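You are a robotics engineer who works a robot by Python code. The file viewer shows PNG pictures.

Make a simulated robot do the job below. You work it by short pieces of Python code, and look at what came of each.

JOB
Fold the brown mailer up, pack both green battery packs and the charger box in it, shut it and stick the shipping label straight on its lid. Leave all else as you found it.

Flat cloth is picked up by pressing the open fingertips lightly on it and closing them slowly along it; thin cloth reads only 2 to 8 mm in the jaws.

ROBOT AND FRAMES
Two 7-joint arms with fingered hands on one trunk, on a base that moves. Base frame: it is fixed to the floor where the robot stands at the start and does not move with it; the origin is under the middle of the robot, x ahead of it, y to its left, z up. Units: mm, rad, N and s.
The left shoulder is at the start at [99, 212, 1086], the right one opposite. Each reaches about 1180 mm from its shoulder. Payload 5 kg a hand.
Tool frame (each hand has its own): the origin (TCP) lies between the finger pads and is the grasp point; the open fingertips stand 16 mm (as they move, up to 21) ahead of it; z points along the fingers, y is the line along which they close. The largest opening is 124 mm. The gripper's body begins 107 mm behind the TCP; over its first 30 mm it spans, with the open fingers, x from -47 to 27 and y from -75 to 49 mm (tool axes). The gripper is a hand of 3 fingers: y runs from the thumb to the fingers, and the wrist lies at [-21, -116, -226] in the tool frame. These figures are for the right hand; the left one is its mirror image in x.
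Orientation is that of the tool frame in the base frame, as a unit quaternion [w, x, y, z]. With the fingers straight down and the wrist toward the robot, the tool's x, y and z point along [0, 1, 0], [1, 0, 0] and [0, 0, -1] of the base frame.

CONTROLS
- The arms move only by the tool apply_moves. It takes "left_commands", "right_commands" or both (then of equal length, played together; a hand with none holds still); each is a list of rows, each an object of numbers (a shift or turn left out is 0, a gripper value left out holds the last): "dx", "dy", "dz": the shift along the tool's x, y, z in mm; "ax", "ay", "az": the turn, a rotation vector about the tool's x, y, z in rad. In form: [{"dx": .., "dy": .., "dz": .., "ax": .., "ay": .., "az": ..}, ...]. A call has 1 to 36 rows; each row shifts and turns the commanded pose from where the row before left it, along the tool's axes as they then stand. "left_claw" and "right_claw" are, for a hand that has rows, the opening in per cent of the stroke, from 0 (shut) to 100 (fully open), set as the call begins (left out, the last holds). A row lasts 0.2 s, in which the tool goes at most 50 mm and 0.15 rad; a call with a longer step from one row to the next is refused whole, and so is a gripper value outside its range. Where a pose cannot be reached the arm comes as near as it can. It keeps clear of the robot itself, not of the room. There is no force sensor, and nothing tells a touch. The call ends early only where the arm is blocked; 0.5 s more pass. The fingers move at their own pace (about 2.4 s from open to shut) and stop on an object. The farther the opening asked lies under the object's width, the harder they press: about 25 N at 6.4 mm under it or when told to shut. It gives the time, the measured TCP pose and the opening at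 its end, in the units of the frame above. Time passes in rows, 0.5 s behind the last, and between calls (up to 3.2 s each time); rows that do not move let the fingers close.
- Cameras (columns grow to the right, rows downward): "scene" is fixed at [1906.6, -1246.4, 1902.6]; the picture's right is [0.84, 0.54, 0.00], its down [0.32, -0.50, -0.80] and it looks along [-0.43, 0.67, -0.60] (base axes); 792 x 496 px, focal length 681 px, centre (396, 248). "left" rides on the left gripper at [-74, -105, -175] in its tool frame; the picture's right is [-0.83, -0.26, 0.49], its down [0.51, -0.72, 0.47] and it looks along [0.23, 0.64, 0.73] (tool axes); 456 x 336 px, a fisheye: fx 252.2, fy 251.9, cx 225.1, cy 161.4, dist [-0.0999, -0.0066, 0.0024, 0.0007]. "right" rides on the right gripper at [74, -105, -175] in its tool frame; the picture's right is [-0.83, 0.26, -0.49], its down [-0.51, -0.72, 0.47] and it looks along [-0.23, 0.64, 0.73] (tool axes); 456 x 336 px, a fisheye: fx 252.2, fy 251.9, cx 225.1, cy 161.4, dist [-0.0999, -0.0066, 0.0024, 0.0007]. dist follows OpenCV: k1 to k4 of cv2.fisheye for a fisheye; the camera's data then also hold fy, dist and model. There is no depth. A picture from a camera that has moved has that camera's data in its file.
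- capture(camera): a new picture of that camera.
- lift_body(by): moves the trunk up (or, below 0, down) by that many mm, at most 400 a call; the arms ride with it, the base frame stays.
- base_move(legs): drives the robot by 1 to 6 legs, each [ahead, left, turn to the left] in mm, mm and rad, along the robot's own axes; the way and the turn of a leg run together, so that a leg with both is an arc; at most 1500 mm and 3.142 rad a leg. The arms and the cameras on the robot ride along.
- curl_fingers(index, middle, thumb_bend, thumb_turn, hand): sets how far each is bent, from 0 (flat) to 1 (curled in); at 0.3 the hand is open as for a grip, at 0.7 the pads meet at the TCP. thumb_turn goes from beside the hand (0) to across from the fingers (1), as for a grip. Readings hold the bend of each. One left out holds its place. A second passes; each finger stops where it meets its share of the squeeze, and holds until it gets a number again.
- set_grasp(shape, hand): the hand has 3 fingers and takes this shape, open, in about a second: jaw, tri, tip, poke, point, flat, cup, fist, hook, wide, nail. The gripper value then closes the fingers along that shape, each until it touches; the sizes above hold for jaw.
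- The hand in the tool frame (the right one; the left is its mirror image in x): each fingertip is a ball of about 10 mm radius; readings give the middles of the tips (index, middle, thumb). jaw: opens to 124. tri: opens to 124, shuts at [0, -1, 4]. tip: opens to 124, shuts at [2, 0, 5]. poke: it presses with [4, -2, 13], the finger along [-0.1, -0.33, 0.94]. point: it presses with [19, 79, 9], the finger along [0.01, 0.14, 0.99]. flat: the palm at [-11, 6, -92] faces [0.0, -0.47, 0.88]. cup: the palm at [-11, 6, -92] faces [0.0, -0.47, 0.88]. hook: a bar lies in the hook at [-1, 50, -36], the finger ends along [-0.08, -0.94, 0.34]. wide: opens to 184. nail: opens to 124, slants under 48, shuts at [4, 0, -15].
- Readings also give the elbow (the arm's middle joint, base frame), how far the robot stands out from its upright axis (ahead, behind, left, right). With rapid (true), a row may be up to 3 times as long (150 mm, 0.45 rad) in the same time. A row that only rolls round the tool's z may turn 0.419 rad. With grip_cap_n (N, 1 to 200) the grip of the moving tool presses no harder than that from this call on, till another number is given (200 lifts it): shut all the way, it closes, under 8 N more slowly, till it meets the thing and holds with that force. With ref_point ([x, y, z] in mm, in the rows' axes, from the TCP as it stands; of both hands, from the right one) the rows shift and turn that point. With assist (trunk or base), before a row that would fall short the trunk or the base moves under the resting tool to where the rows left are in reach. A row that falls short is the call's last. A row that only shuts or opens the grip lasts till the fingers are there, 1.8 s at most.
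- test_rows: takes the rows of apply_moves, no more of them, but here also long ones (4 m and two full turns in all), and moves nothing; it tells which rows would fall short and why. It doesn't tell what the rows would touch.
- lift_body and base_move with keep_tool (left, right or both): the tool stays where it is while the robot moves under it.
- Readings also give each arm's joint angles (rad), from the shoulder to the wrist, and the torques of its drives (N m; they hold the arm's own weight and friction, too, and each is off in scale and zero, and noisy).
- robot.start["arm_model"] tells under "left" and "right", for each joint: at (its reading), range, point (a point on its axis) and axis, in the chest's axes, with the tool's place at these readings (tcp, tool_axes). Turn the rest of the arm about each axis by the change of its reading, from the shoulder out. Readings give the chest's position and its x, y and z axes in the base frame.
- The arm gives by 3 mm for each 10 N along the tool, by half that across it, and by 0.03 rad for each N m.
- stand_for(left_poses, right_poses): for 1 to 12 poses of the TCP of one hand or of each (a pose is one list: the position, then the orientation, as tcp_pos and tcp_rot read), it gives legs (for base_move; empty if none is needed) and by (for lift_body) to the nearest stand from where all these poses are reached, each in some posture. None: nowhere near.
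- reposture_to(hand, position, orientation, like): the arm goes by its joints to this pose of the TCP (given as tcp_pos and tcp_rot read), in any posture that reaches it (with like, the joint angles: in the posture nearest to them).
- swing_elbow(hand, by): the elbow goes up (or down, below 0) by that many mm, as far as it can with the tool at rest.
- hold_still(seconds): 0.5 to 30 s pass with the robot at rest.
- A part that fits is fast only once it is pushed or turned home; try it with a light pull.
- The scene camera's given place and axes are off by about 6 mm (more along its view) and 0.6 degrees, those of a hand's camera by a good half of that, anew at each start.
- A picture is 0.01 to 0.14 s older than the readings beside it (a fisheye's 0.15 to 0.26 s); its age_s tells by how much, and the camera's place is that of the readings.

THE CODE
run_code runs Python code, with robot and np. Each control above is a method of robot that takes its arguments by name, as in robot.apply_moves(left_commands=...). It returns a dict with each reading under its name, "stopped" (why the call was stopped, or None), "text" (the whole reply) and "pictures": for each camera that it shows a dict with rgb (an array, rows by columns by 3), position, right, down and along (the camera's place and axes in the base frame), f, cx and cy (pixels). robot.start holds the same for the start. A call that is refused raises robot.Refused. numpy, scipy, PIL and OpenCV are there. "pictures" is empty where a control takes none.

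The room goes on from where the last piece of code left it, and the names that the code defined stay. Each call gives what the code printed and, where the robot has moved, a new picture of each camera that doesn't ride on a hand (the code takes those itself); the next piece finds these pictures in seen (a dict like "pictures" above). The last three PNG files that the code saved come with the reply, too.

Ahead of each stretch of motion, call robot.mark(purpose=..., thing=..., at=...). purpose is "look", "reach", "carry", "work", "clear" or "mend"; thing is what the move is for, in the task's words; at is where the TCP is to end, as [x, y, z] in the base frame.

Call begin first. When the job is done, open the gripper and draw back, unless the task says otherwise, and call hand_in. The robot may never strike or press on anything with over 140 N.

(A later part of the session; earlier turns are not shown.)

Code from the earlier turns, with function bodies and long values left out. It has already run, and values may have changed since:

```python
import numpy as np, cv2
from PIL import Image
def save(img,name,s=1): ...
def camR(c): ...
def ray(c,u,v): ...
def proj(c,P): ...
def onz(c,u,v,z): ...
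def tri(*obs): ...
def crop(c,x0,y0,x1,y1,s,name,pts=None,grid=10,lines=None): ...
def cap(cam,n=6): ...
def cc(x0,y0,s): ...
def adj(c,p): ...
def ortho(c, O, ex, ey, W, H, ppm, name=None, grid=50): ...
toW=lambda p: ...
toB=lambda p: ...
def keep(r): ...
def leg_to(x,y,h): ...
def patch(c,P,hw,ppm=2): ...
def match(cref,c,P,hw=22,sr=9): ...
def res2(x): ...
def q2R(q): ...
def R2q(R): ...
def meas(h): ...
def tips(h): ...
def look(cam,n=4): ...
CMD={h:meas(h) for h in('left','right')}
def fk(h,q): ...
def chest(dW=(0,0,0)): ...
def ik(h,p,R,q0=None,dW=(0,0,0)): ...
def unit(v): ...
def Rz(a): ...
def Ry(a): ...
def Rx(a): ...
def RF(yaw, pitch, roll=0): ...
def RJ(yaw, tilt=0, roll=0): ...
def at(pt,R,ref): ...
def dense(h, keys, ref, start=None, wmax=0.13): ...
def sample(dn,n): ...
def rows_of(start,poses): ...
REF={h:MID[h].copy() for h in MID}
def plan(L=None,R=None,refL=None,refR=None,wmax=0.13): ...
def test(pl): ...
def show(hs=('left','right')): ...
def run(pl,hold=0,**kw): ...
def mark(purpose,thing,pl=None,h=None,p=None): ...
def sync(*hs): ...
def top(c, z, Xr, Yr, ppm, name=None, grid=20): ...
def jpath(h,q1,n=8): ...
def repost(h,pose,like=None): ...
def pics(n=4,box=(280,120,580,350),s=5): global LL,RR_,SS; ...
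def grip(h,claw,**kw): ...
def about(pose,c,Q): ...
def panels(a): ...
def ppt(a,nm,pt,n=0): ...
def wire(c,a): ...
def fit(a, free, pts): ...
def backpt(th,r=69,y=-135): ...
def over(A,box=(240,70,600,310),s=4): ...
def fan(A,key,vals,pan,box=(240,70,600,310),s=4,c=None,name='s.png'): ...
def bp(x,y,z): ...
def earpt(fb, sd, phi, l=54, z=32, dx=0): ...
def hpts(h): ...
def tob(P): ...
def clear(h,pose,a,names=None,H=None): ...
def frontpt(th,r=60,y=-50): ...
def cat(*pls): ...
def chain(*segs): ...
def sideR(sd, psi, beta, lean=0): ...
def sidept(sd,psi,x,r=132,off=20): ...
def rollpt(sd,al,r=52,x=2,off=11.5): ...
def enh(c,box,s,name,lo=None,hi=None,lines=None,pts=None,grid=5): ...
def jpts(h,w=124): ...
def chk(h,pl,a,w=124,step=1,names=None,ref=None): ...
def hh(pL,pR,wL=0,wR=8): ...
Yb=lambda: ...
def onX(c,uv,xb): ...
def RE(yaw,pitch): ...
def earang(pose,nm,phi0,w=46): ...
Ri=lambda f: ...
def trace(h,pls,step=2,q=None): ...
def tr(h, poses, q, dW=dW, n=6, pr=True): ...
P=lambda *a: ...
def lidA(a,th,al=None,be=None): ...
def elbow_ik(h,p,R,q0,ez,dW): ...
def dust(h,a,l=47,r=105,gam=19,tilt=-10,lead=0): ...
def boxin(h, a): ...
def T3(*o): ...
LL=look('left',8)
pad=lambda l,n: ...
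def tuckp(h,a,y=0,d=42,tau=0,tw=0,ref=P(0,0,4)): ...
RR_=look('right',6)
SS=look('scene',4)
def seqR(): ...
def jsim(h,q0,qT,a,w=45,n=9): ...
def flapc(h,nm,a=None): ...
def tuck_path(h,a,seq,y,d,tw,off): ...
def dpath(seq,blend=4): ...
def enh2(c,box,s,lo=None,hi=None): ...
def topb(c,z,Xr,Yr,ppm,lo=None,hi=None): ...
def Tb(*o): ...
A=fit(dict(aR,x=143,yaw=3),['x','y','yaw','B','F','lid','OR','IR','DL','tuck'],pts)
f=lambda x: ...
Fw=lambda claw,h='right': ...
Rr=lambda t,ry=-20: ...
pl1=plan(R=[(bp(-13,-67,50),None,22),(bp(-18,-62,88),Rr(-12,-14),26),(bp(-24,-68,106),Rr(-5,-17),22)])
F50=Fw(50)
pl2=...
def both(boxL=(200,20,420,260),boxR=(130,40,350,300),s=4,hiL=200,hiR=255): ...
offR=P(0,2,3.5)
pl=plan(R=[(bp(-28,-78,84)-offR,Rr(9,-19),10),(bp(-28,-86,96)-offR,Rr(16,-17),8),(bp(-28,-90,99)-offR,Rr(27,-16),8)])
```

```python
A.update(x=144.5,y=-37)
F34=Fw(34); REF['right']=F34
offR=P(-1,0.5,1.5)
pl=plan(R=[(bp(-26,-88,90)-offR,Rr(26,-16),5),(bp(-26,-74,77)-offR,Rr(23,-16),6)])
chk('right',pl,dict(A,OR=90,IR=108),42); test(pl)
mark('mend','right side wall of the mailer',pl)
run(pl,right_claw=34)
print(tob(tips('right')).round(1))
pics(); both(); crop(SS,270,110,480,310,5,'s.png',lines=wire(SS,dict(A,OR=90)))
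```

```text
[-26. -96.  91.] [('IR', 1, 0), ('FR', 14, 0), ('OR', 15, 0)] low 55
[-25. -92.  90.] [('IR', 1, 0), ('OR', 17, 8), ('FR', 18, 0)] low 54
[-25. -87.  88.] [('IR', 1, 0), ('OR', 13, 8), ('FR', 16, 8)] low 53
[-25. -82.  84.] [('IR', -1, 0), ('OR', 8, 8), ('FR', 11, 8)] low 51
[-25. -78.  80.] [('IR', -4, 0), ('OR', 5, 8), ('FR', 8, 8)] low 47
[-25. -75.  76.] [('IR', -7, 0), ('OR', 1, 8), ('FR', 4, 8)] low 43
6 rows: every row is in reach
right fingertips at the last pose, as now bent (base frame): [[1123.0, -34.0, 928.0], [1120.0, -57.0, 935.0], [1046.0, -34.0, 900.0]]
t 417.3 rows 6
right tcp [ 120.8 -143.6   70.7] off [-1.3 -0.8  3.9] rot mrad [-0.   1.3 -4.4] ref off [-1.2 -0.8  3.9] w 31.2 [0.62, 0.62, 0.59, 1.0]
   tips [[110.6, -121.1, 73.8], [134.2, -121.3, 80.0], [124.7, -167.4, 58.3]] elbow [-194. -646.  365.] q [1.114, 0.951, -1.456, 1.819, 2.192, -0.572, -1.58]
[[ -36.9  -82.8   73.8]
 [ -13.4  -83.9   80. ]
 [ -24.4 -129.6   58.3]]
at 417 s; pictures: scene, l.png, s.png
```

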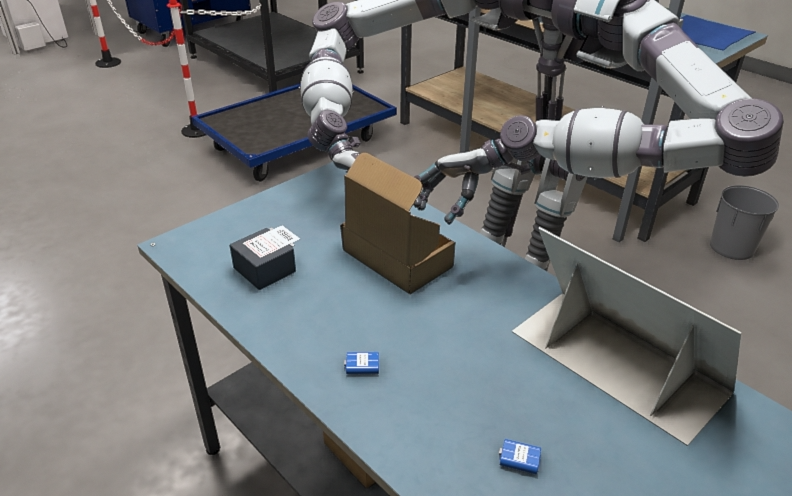

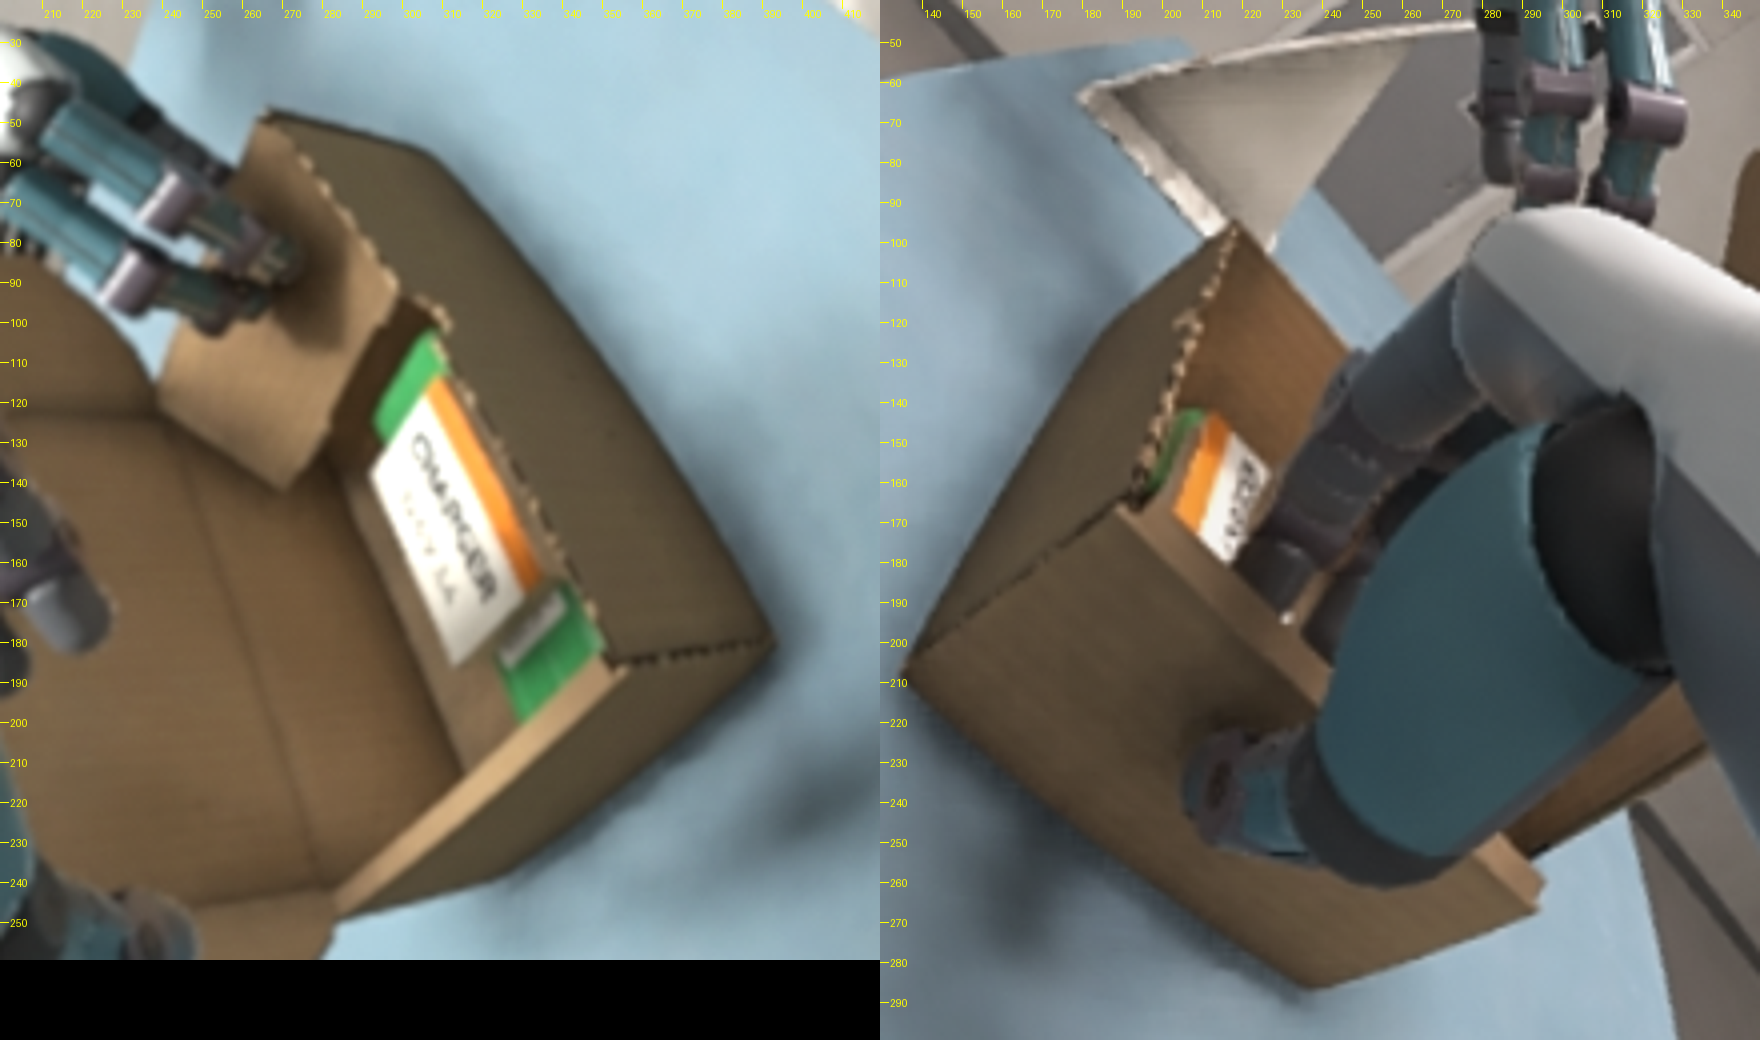

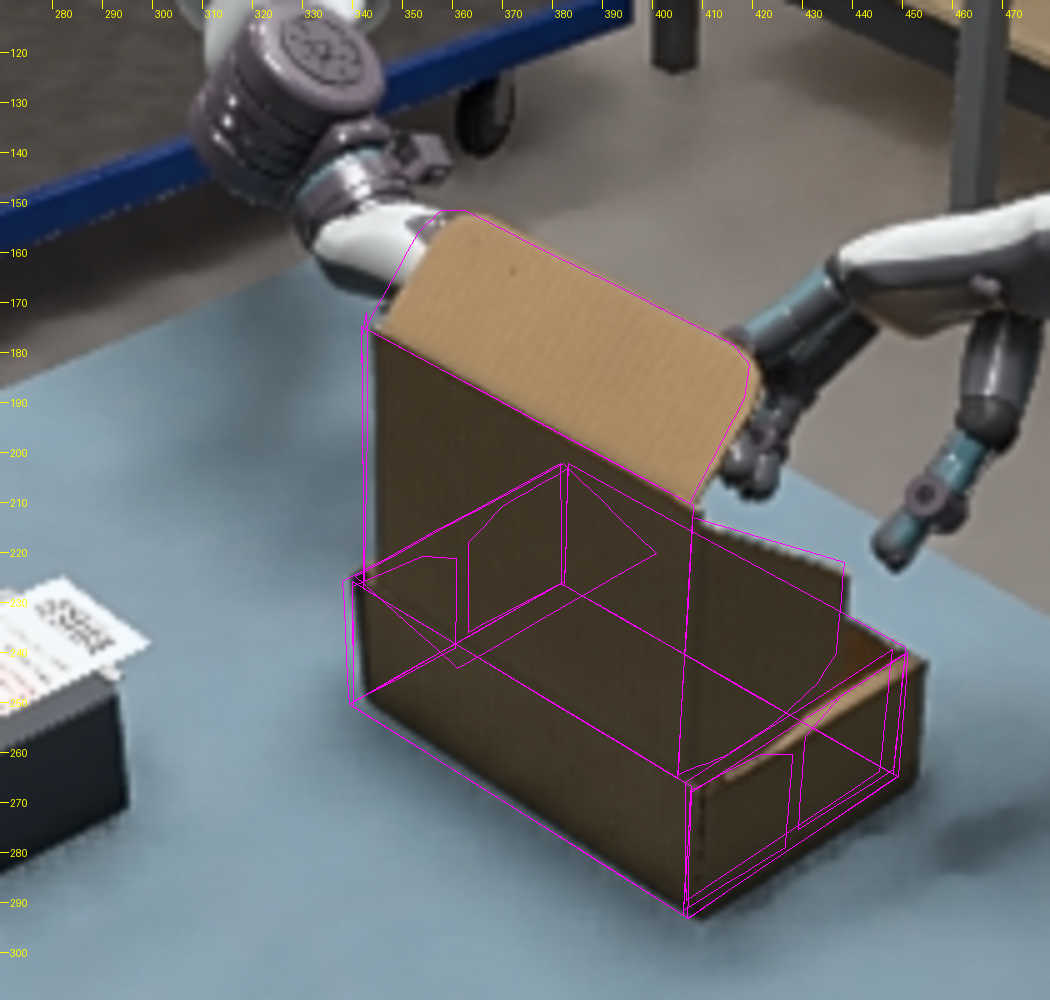

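```python
A2=fit(A,['x','y','yaw','F','OR','IR','B'],[(LL,(393.5,181),'base',(-76.5,120)),(LL,(306,57.5),'base',(-76.5,-120)),(RR_,(135,207),'base',(-76.5,-120)),(RR_,(237,287),'base',(76.5,-120)),(RR_,(186,121),'base',(-76.5,120)),(LL,(352,186),'F',(77,-117)),(RR_,(218,95),'F',(77,-117)),(RR_,(189,166),'OR',(77,-77)),(RR_,(294,267),'OR',(77,77)),(LL,(267,46.5),'OR',(77,-77)),(LL,(270,142),'IR',(74,70.5)),(LL,(299.5,93),'IR',(74,-70.5)),(SS,(409.5,293.5),'base',(76.5,120)),(SS,(343,250.5),'base',(76.5,-120)),(SS,(344,176),'lid',(149,-108.5)),(SS,(409.5,211.5),'lid',(149,108.5))])
A.update(A2); over(A,(270,110,480,310),6); print(tob(tips('right')).round(1), flapc('right','IR'), flapc('right','OR'))
```

```text
{'x': 143.7, 'y': -27.2, 'yaw': -0.1, 'F': 89.7, 'OR': 88.7, 'IR': 116.7, 'B': 92.1} px 11.6
[[ -33.   -94.    73.8]
 [  -9.4  -94.2   80. ]
 [ -18.8 -140.3   58.3]] [[22.5, -33.0, -3.5], [19.7, -9.4, -9.0], [-12.7, -18.8, 30.3]] [[73.7, -33.0, 27.7], [79.9, -9.4, 27.6], [59.3, -18.8, -19.0]]
at 417 s; pictures: s.png, l.png
```

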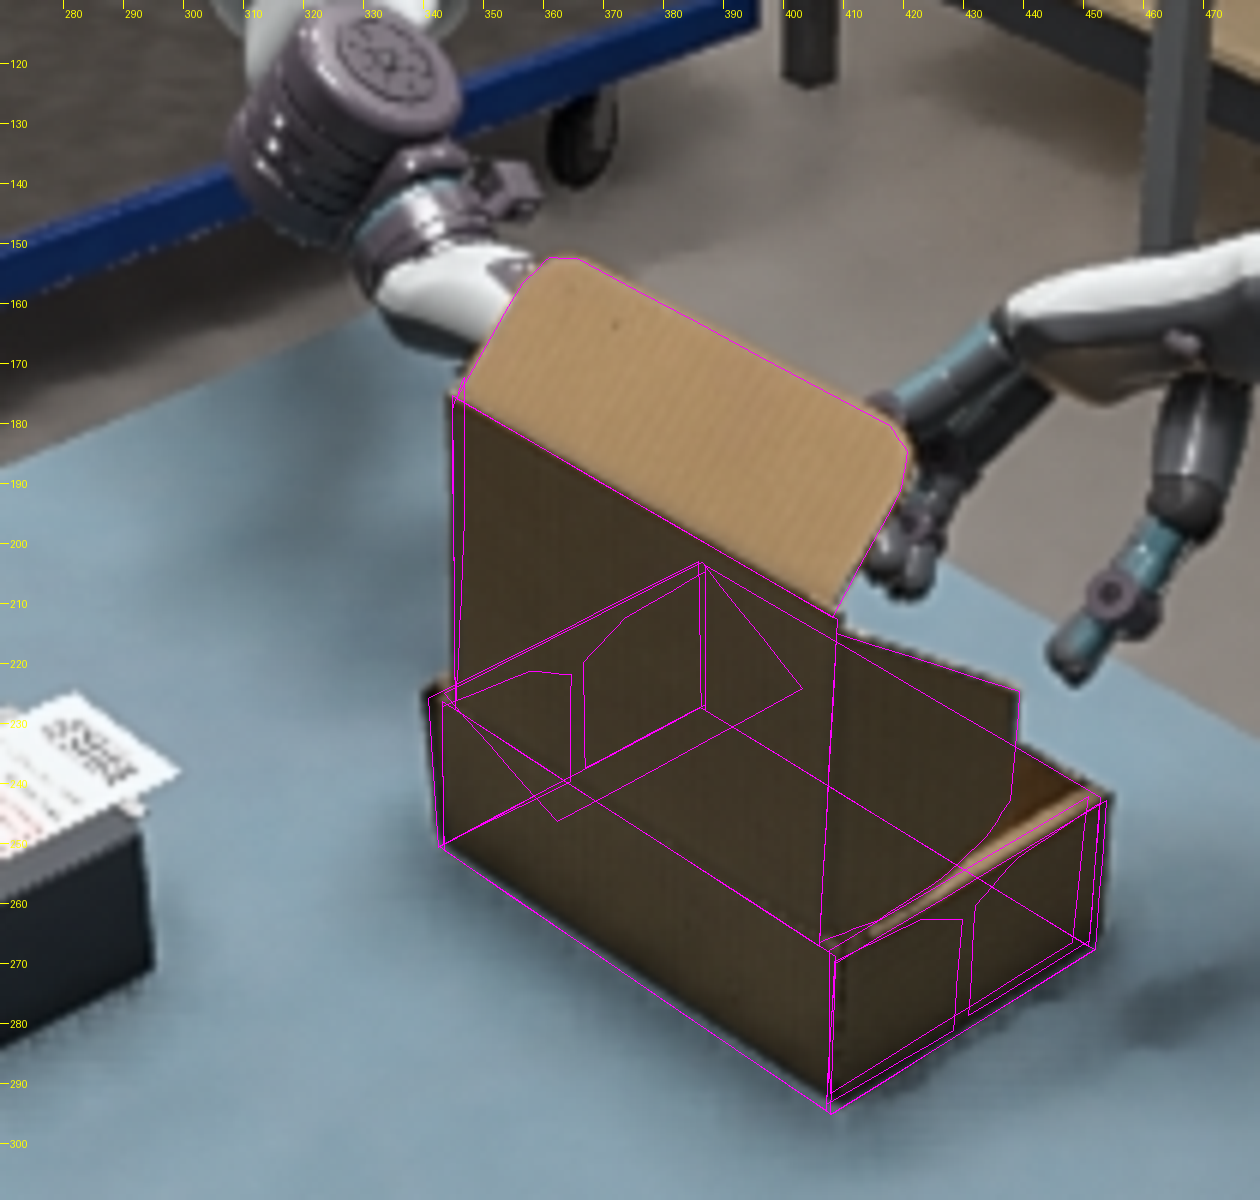

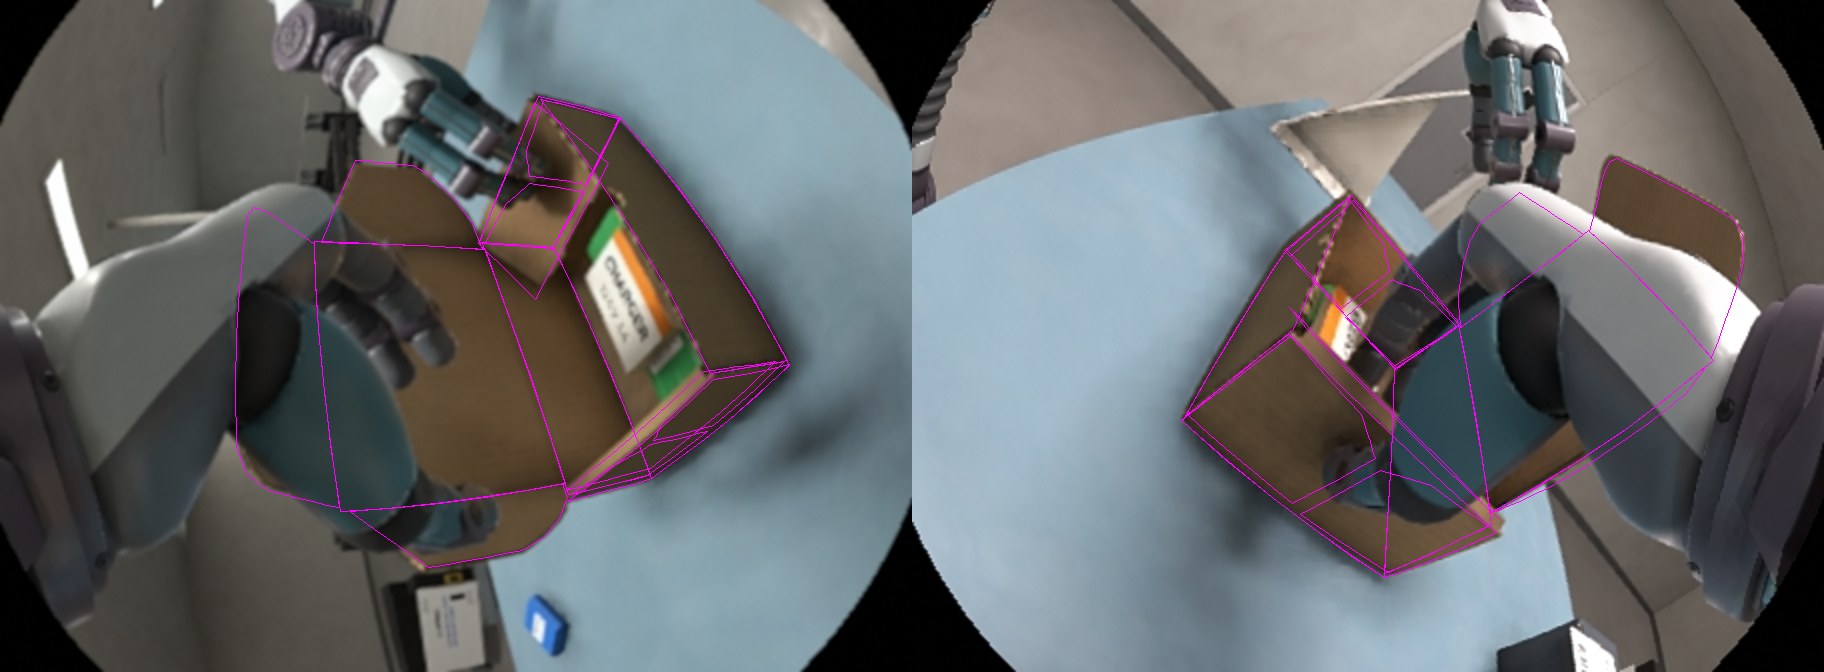

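```python
A2=fit(A,['x','y','yaw','F','OR','IR','B'],[(LL,(393.5,181),'base',(-76.5,120)),(LL,(306,57.5),'base',(-76.5,-120)),(RR_,(135,207),'base',(-76.5,-120)),(RR_,(237,287),'base',(76.5,-120)),(RR_,(186,121),'base',(-76.5,120)),(LL,(352,186),'F',(77,-117)),(RR_,(218,95),'F',(77,-117)),(RR_,(189,166),'OR',(77,-77)),(RR_,(294,267),'OR',(77,77)),(LL,(267,46.5),'OR',(77,-77)),(LL,(270,142),'IR',(74,70.5)),(SS,(409.5,293.5),'base',(76.5,120)),(SS,(343,250.5),'base',(76.5,-120)),(SS,(344,176),'lid',(149,-108.5)),(SS,(409.5,211.5),'lid',(149,108.5))])
A.update(A2); A['y']-=1
print(tob(tips('right')).round(1))
F25=Fw(25); REF['right']=F25
offR=P(-0.5,0,3)
pl=plan(R=[(bp(-24,-87,60)-offR,Rr(14,-17),8),(bp(-26,-88,42)-offR,Rr(6,-19),8),(bp(-27,-92,24)-offR,Rr(0,-20),7)])
chk('right',pl,dict(A,OR=90,IR=180),31); test(pl)
mark('mend','right side wall of the mailer',pl)
run(pl)
print(tob(tips('right')).round(1))
pics(); both(); crop(SS,270,110,480,310,5,'s.png',lines=wire(SS,dict(A,OR=90)))
```

```text
{'x': 142.2, 'y': -27.1, 'yaw': 0.2, 'F': 91.2, 'OR': 86.8, 'IR': 129.1, 'B': 91.7} px 3.6
[[ -31.8  -92.9   73.8]
 [  -8.3  -93.2   80. ]
 [ -17.9 -139.3   58.3]]
[-21. -88.  67.] [('OR', 6, 8), ('FR', 9, 8), ('IR', 13, 8)] low 42
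[-23. -87.  60.] [('OR', 6, 8), ('FR', 9, 8), ('IR', 13, 8)] low 38
[-24. -87.  53.] [('OR', 6, 8), ('FR', 9, 8), ('IR', 13, 8)] low 34
[-25. -87.  46.] [('OR', 7, 8), ('FR', 10, 8), ('IR', 14, 8)] low 30
[-26. -88.  39.] [('OR', 8, 8), ('F', 9, 2), ('FR', 11, 8)] low 25
[-26. -89.  33.] [('F', 5, 2), ('OR', 9, 8), ('FR', 12, 8)] low 19
[-26. -90.  27.] [('F', 3, 2), ('OR', 10, 8), ('base', 12, 0)] low 13
[-27. -92.  21.] [('F', 3, 2), ('base', 6, 0), ('IR', 10, 4)] low 7
8 rows: every row is in reach
right fingertips at the last pose, as now bent (base frame): [[1107.0, -25.0, 870.0], [1100.0, -47.0, 878.0], [1057.0, -20.0, 874.0]]
t 419.3 rows 8
right tcp [ 112.2 -144.    27.2] off [1.  1.7 3.2] rot mrad [2.9 4.4 4.3] ref off [0.9 1.7 3.2] w 43.0 [0.57, 0.57, 0.56, 1.0]
   tips [[105.4, -114.2, 19.5], [127.9, -112.8, 27.5], [112.7, -175.8, 24.1]] elbow [-131. -625.  420.] q [1.4, 0.878, -1.841, 1.969, 1.161, -0.476, -0.511]
[[ -37.   -86.    19.5]
 [ -14.5  -84.7   27.5]
 [ -30.  -147.6   24.1]]
at 419 s; pictures: scene, l.png, s.png
```

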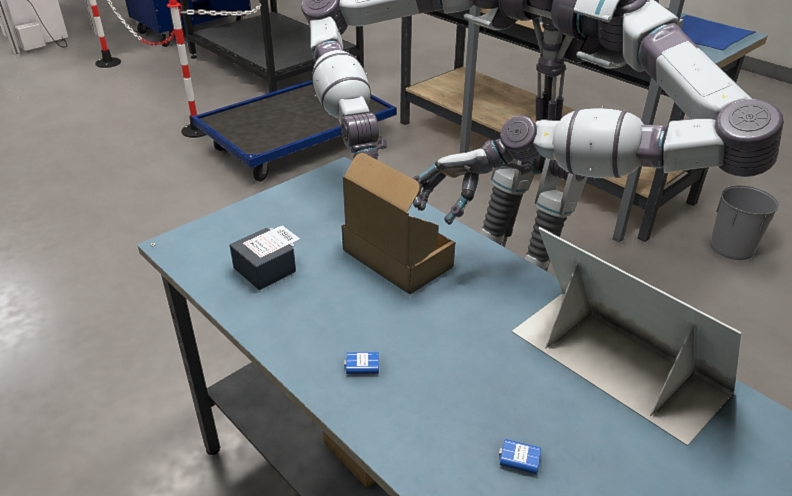

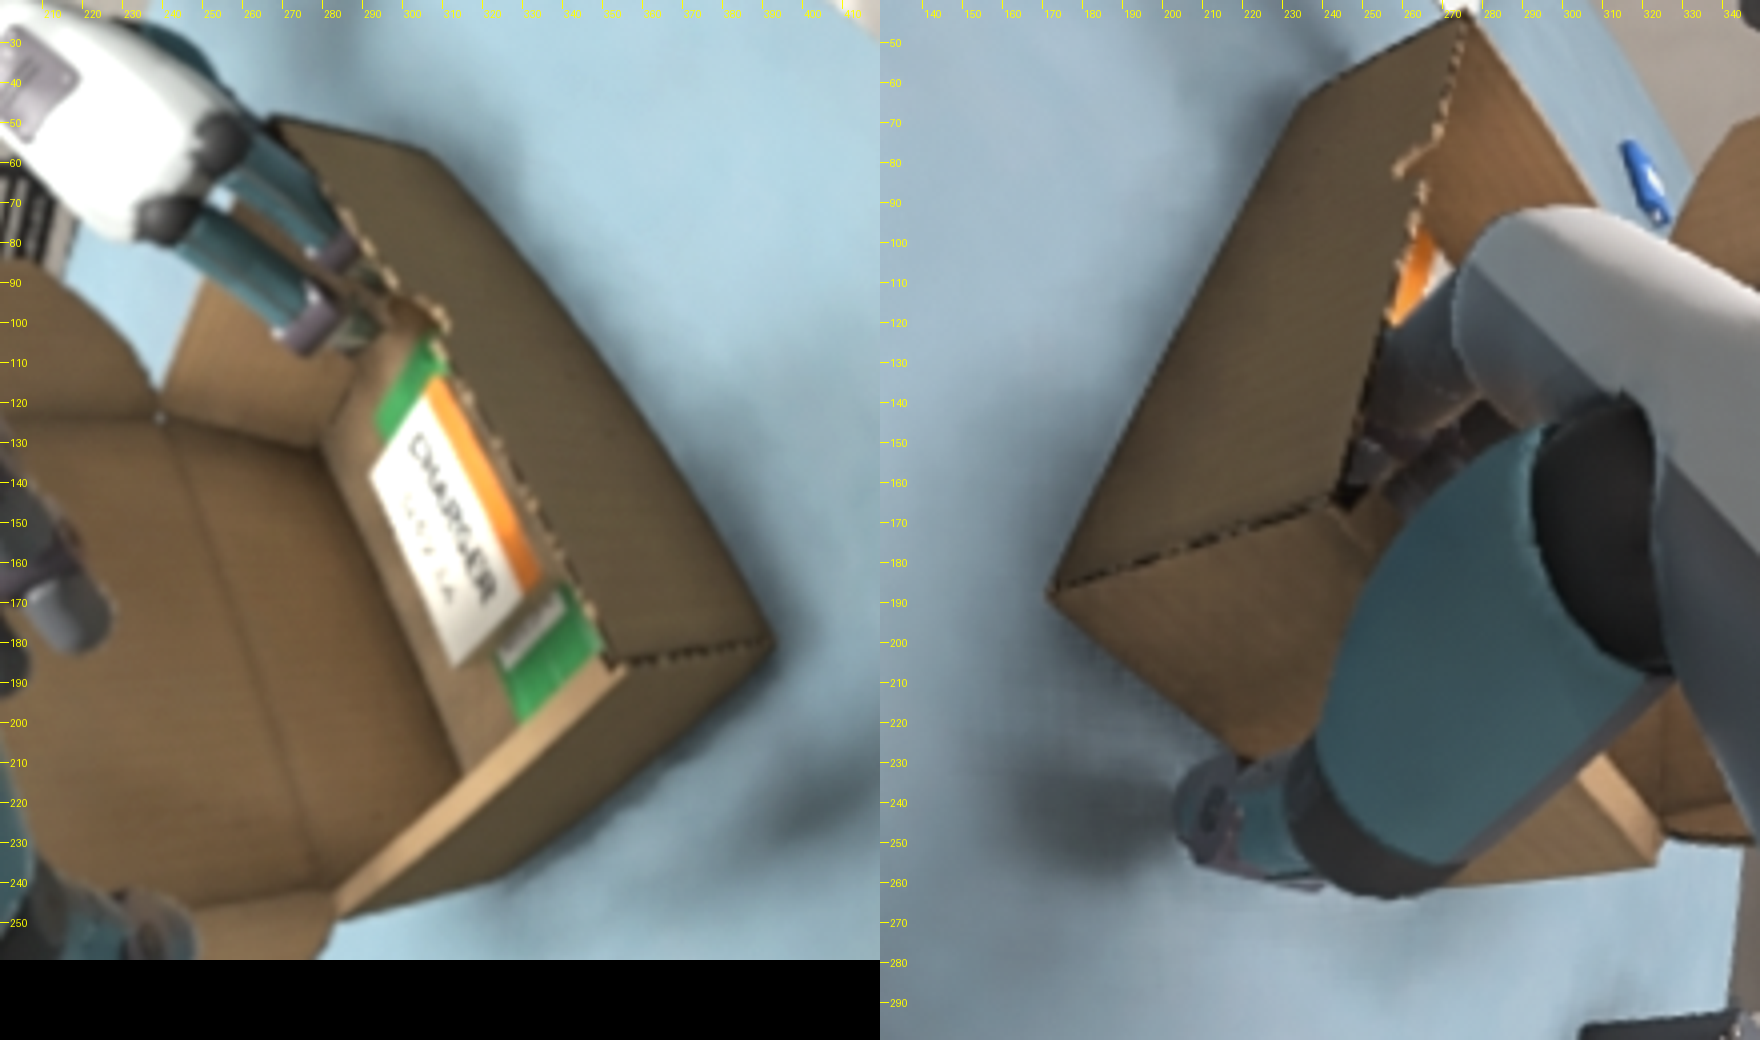

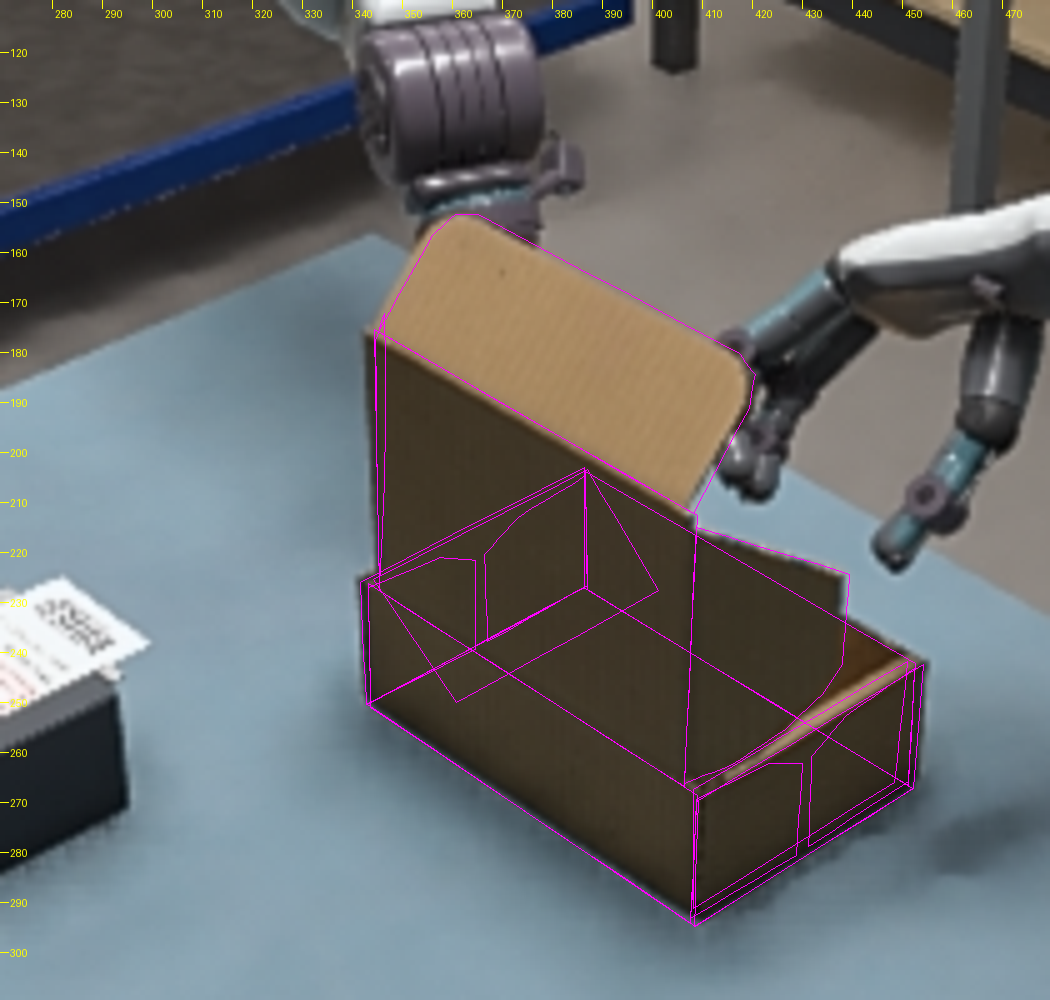

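```python
A.update(OR=90,IR=180,B=92.5)
pR=meas('right'); res=[]
IX=P(-9,20,4.5)
for xl in (0,6,12,18,24):
  for yaw in (-90,-85,-80,-75,-70):
    for tl in (15,22,30,38):
      for ryl in (0,-5,-10,5):
        pL=at(bp(xl,-113,86),Yb()@Ry(ryl)@RJ(yaw,tl),IX)
        c=clear('left',pL,A,['F','lid','DR','DL','tuck','B','OL'],jpts('left',20))
        d=hh(pL,pR,20,10)
        res.append((min(min(v[0] for v in c.values()),d[0]),xl,yaw,tl,ryl,d,min(c,key=lambda k:c[k][0]),c[min(c,key=lambda k:c[k][0])]))
res.sort(key=lambda r:-r[0])
for r in res[:25]: print(r)
```

```text
(14, 18, -70, 30, -5, (16, 9, 6), 'DR', (14, 5))
(14, 18, -70, 30, -10, (15, 9, 6), 'DR', (14, 4))
(14, 18, -70, 38, -10, (16, 2, 13), 'DR', (14, 4))
(12, 12, -75, 22, -10, (16, 9, 6), 'tuck', (12, 17))
(11, 12, -75, 30, -10, (13, 2, 13), 'DL', (11, 17))
(11, 12, -70, 22, -5, (12, 9, 6), 'DR', (11, 6))
(11, 12, -70, 22, -10, (11, 9, 6), 'DR', (15, 6))
(11, 12, -70, 30, 0, (11, 9, 6), 'DL', (14, 17))
(10, 6, -75, 22, -10, (10, 9, 6), 'DR', (17, 6))
(10, 12, -70, 30, -5, (10, 9, 6), 'DR', (18, 5))
(10, 12, -70, 30, -10, (10, 9, 6), 'DR', (18, 4))
(10, 12, -70, 38, -5, (10, 9, 6), 'DL', (16, 17))
(10, 12, -70, 38, -10, (10, 2, 13), 'DR', (18, 4))
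(10, 18, -70, 22, -10, (16, 9, 6), 'DR', (10, 6))
(10, 18, -70, 38, -5, (16, 9, 6), 'DL', (10, 17))
(10, 24, -70, 30, -5, (21, 9, 6), 'DR', (10, 5))
(10, 24, -70, 30, -10, (21, 9, 6), 'DR', (10, 4))
(10, 24, -70, 38, -10, (22, 2, 13), 'DR', (10, 4))
(9, 6, -75, 30, -5, (10, 9, 6), 'DL', (9, 17))
(9, 18, -70, 30, 0, (16, 9, 6), 'DL', (9, 17))
(8, 0, -75, 15, -10, (8, 9, 6), 'tuck', (13, 17))
(8, 6, -70, 15, -10, (8, 9, 6), 'DR', (12, 6))
(8, 12, -70, 15, -10, (13, 9, 6), 'DR', (8, 6))
(7, 0, -75, 22, -5, (7, 9, 6), 'tuck', (9, 17))
(7, 6, -75, 15, -10, (13, 9, 6), 'tuck', (7, 17))
at 419 s; pictures: none, as the robot has not moved
```

```python
RL=Yb()@Ry(-9)@RJ(-73,27); REF['left']=IX
offL=P(-4,-4,2)
REF['right']=P(0,0,4)
pr=CMD['right'][0]+CMD['right'][1]@REF['right']; print(tob(pr))
pl=plan(L=[(bp(-12,-20,150)-offL,Yb()@Ry(-5)@RJ(-80,34),32),(bp(10,-98,112)-offL,RL,26),(bp(15,-111,99)-offL,RL,10)],R=[(pr+Yb()@P(0,-0.5,0),None,5)])
chk('left',pl,A,40); print([hh(a,b,30,10) for a,b in zip(pl['left'],pl['right'])]); test(pl); trace('left',pl['left'],3)
```

```text
[ -30.  -117.5   20.3]
[-19.  74. 174.] [('DL', 35, 8), ('tuck', 52, 6), ('lid', 56, 4)] low 165
[-18.  63. 172.] [('DL', 42, 8), ('tuck', 47, 6), ('lid', 54, 4)] low 160
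[-17.  50. 169.] [('tuck', 43, 6), ('DL', 48, 9), ('lid', 52, 4)] low 153
[-15.  37. 165.] [('tuck', 35, 13), ('DL', 49, 10), ('lid', 50, 4)] low 144
[-13.  22. 161.] [('tuck', 23, 13), ('lid', 47, 4), ('DL', 50, 10)] low 135
[-11.   6. 155.] [('tuck', 14, 13), ('lid', 45, 4), ('DL', 48, 11)] low 125
[ -9. -11. 150.] [('tuck', 12, 13), ('DL', 29, 16), ('lid', 42, 4)] low 115
[ -5. -32. 142.] [('tuck', 15, 13), ('DL', 17, 16), ('lid', 38, 4)] low 107
[  1. -54. 132.] [('DL', 18, 16), ('tuck', 18, 13), ('lid', 32, 4)] low 99
[  8. -75. 122.] [('tuck', 22, 13), ('DL', 23, 17), ('lid', 26, 4)] low 89
[ 14. -94. 110.] [('lid', 20, 4), ('tuck', 20, 17), ('DR', 21, 4)] low 79
[  17. -101.  104.] [('DR', 14, 4), ('lid', 18, 4), ('tuck', 18, 17)] low 73
[  19. -107.   97.] [('DR', 9, 4), ('IR', 14, 0), ('OR', 15, 0)] low 66
[(128, 2, 7), (121, 1, 7), (113, 1, 7), (100, 0, 7), (86, 0, 7), (71, 0, 7), (57, 0, 7), (42, 0, 7), (33, 0, 7), (28, 1, 13), (26, 1, 13), (28, 1, 13), (27, 2, 13)]
13 rows: every row is in reach
left fingertips at the last pose, as now bent (base frame): [[1060.0, -70.0, 958.0], [1061.0, -94.0, 963.0], [1133.0, -81.0, 921.0]]
right fingertips at the last pose, as now bent (base frame): [[1114.0, -27.0, 869.0], [1109.0, -49.0, 877.0], [1052.0, -19.0, 874.0]]
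[-17.  95. 181.] [ 1.4  1.2 -1.7  2.3  0.5 -0.5 -0.1] 0.0 elbow [-212.  574.  456.] wrist [-17. 190. 353.]
[-10.  58. 166.] [ 1.4  1.1 -1.7  2.1  1.4 -0.2 -0.7] 0.0 elbow [-189.  561.  455.] wrist [ 45. 207. 327.]
[ -3.  10. 143.] [ 1.   1.  -1.2  1.9  2.2 -0.5 -1.3] 0.0 elbow [-192.  522.  334.] wrist [106. 200. 268.]
[ 12. -53. 116.] [ 1.1  0.9 -1.4  1.9  1.9 -0.3 -0.9] 0.0 elbow [-138.  488.  347.] wrist [102. 128. 251.]
[ 23. -85.  92.] [ 1.1  0.8 -1.4  1.9  1.5 -0.2 -0.6] 0.0 elbow [-122.  460.  325.] wrist [102.  89. 233.]
at 419 s; pictures: scene
```

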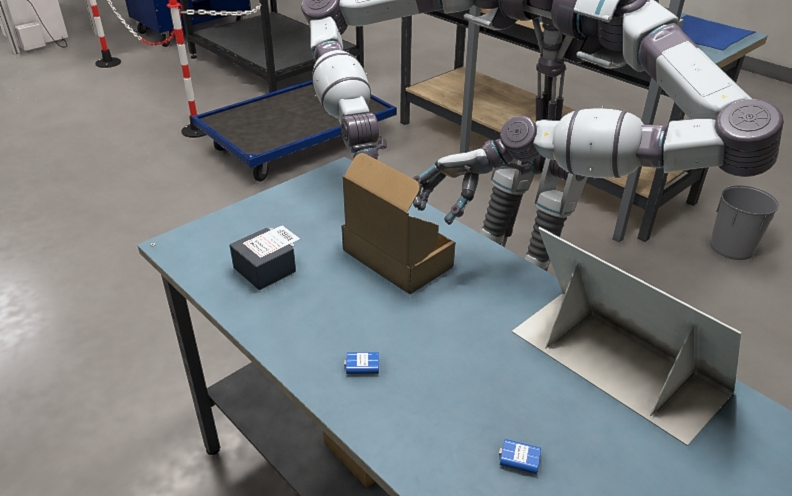

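```python
pl=plan(L=[(bp(-24,-20,148)-offL,Yb()@Ry(-10)@RJ(-82,32),30),(bp(6,-96,113)-offL,RL,24),(bp(13,-111,99)-offL,RL,10)],R=[(pr+Yb()@P(0,-0.5,0),None,5)])
mark('mend','right side wall of the mailer',pl,'left')
run(pl,left_claw=16,right_claw=0,grip_cap_n=17)
print(tob(tips('left')).round(1),tob(tips('right')).round(1))
pics(); both((150,40,400,300),(130,40,380,300),3.5); crop(SS,270,110,480,310,5,'s.png',lines=wire(SS,A))
```

```text
t 422.9 rows 13
left tcp [ 155.8 -119.1   91.7] off [-7.2 -5.7 -0.7] rot mrad [-2.9 -2.   2.9] ref off [-7.1 -5.7 -0.7] w 20.0 [0.64, 0.64, 0.64, 1.0]
   tips [[152.2, -139.8, 95.1], [175.5, -132.7, 98.8], [152.8, -103.7, 78.1]] elbow [-86. 457. 389.] q [1.325, 0.778, -1.752, 1.866, 1.162, -0.07, -0.154]
right tcp [ 110.8 -145.3   26.8] off [-0.4  0.9  2.8] rot mrad [-2.6  2.  -4. ] ref off [-0.4  0.9  2.8] w 21.2 [0.63, 0.63, 0.76, 1.0]
   tips [[103.8, -123.2, 21.6], [127.3, -123.8, 28.0], [109.7, -150.0, 26.6]] elbow [-135. -623.  422.] q [1.389, 0.878, -1.838, 1.967, 1.138, -0.48, -0.49]
[[   9.7 -111.8   95.1]
 [  33.  -104.7   98.8]
 [  10.4  -75.7   78.1]] [[ -38.6  -95.    21.6]
 [ -15.1  -95.7   28. ]
 [ -32.9 -121.8   26.6]]
Traceback (most recent call last):
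  File "code187", line 10, in both
    a=enh2(LL,boxL,s,0,hiL); b=enh2(RR_,boxR,s,0,hiR)
  File "code172", line 2, in enh2
    enh(c,box,s,'_x.png',lo,hi,grid=10); a=np.array(Image.open('_x.png')); os.remove('_x.png'); return a
    ~~~^^^^^^^^^^^^^^^^^^^^^^^^^^^^^^^^
  File "code79", line 4, in enh
    crop(np.clip((a-lo)/(hi-lo)*235+10,0,255).astype(np.uint8),*box,s,name,lines=lines,pts=pts,grid=grid)
    ~~~~^^^^^^^^^^^^^^^^^^^^^^^^^^^^^^^^^^^^^^^^^^^^^^^^^^^^^^^^^^^^^^^^^^^^^^^^^^^^^^^^^^^^^^^^^^^^^^^^^
  File "code3", line 5, in crop
    im=Image.fromarray(img[y0:y1,x0:x1]).resize(((x1-x0)*s,(y1-y0)*s),Image.BICUBIC)
TypeError: 'float' object cannot be interpreted as an integer
at 423 s; pictures: scene, l.png, s.png
```

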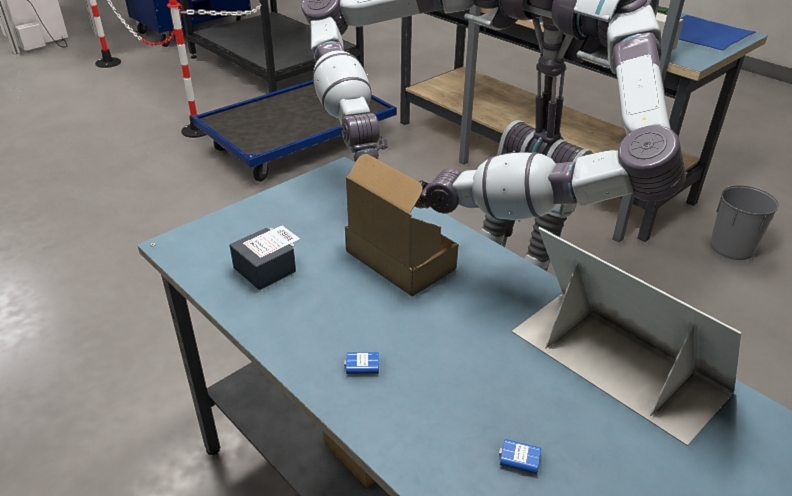

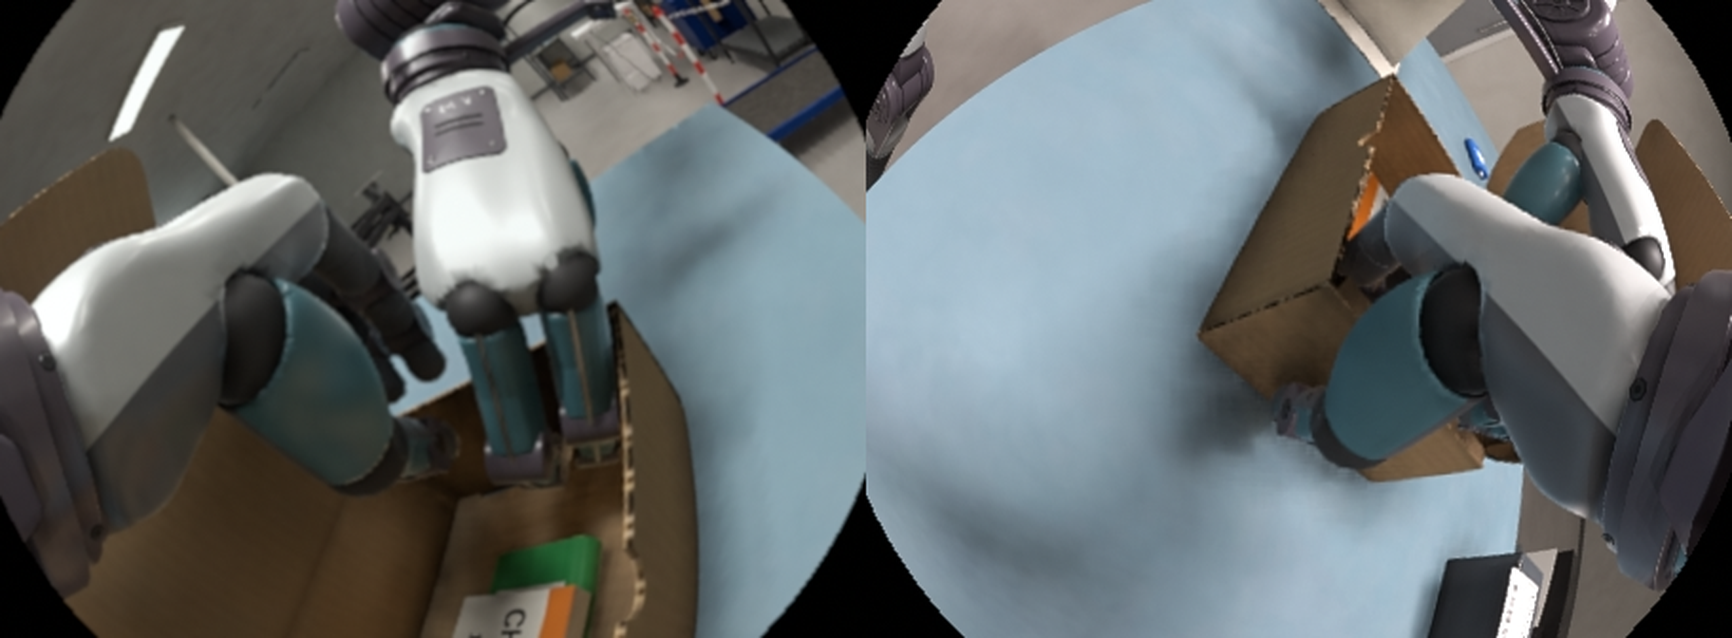

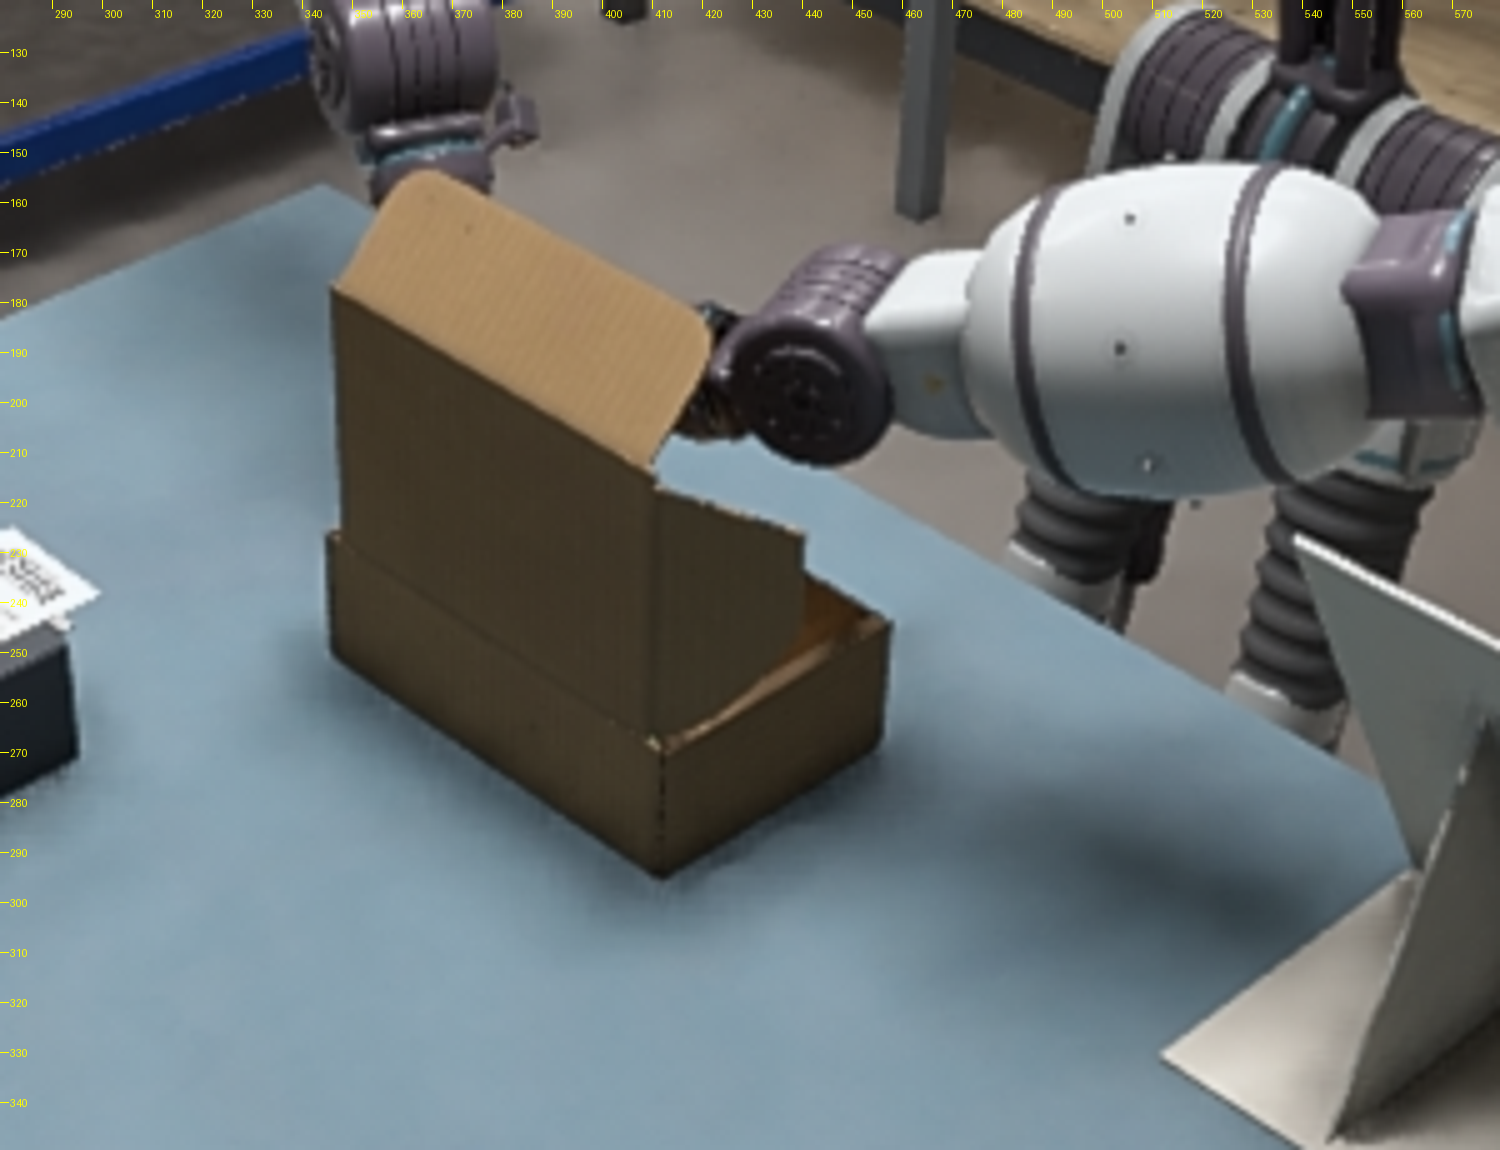

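```python
A2=fit(A,['x','y','yaw','B'],[(SS,(412,295),'base',(76.5,120)),(SS,(346,251),'base',(76.5,-120)),(SS,(456,267.5),'base',(-76.5,120)),(SS,(346,177),'lid',(149,-108.5)),(SS,(411,214),'lid',(149,108.5)),(RR_,(175.3,176),'base',(-76.5,-120)),(RR_,(264.5,252),'base',(76.5,-120)),(RR_,(237,63),'base',(-76.5,120)),(LL,(360,212),'base',(-76.5,-120))])
A.update(A2)
print(tob(tips('left')).round(1),tob(tips('right')).round(1))
over(A,(270,110,480,310),6)
enh(LL,(200,150,380,300),8,'s.png',0,140,grid=10)
```

```text
{'x': 137.8, 'y': -19.3, 'yaw': -0.4, 'B': 90.2} px 2.4
[[  15.2 -120.4   95.1]
 [  38.5 -113.1   98.8]
 [  15.6  -84.3   78.1]] [[ -33.3 -104.1   21.6]
 [  -9.8 -104.6   28. ]
 [ -27.2 -130.9   26.6]]
at 423 s; pictures: l.png, s.png
```

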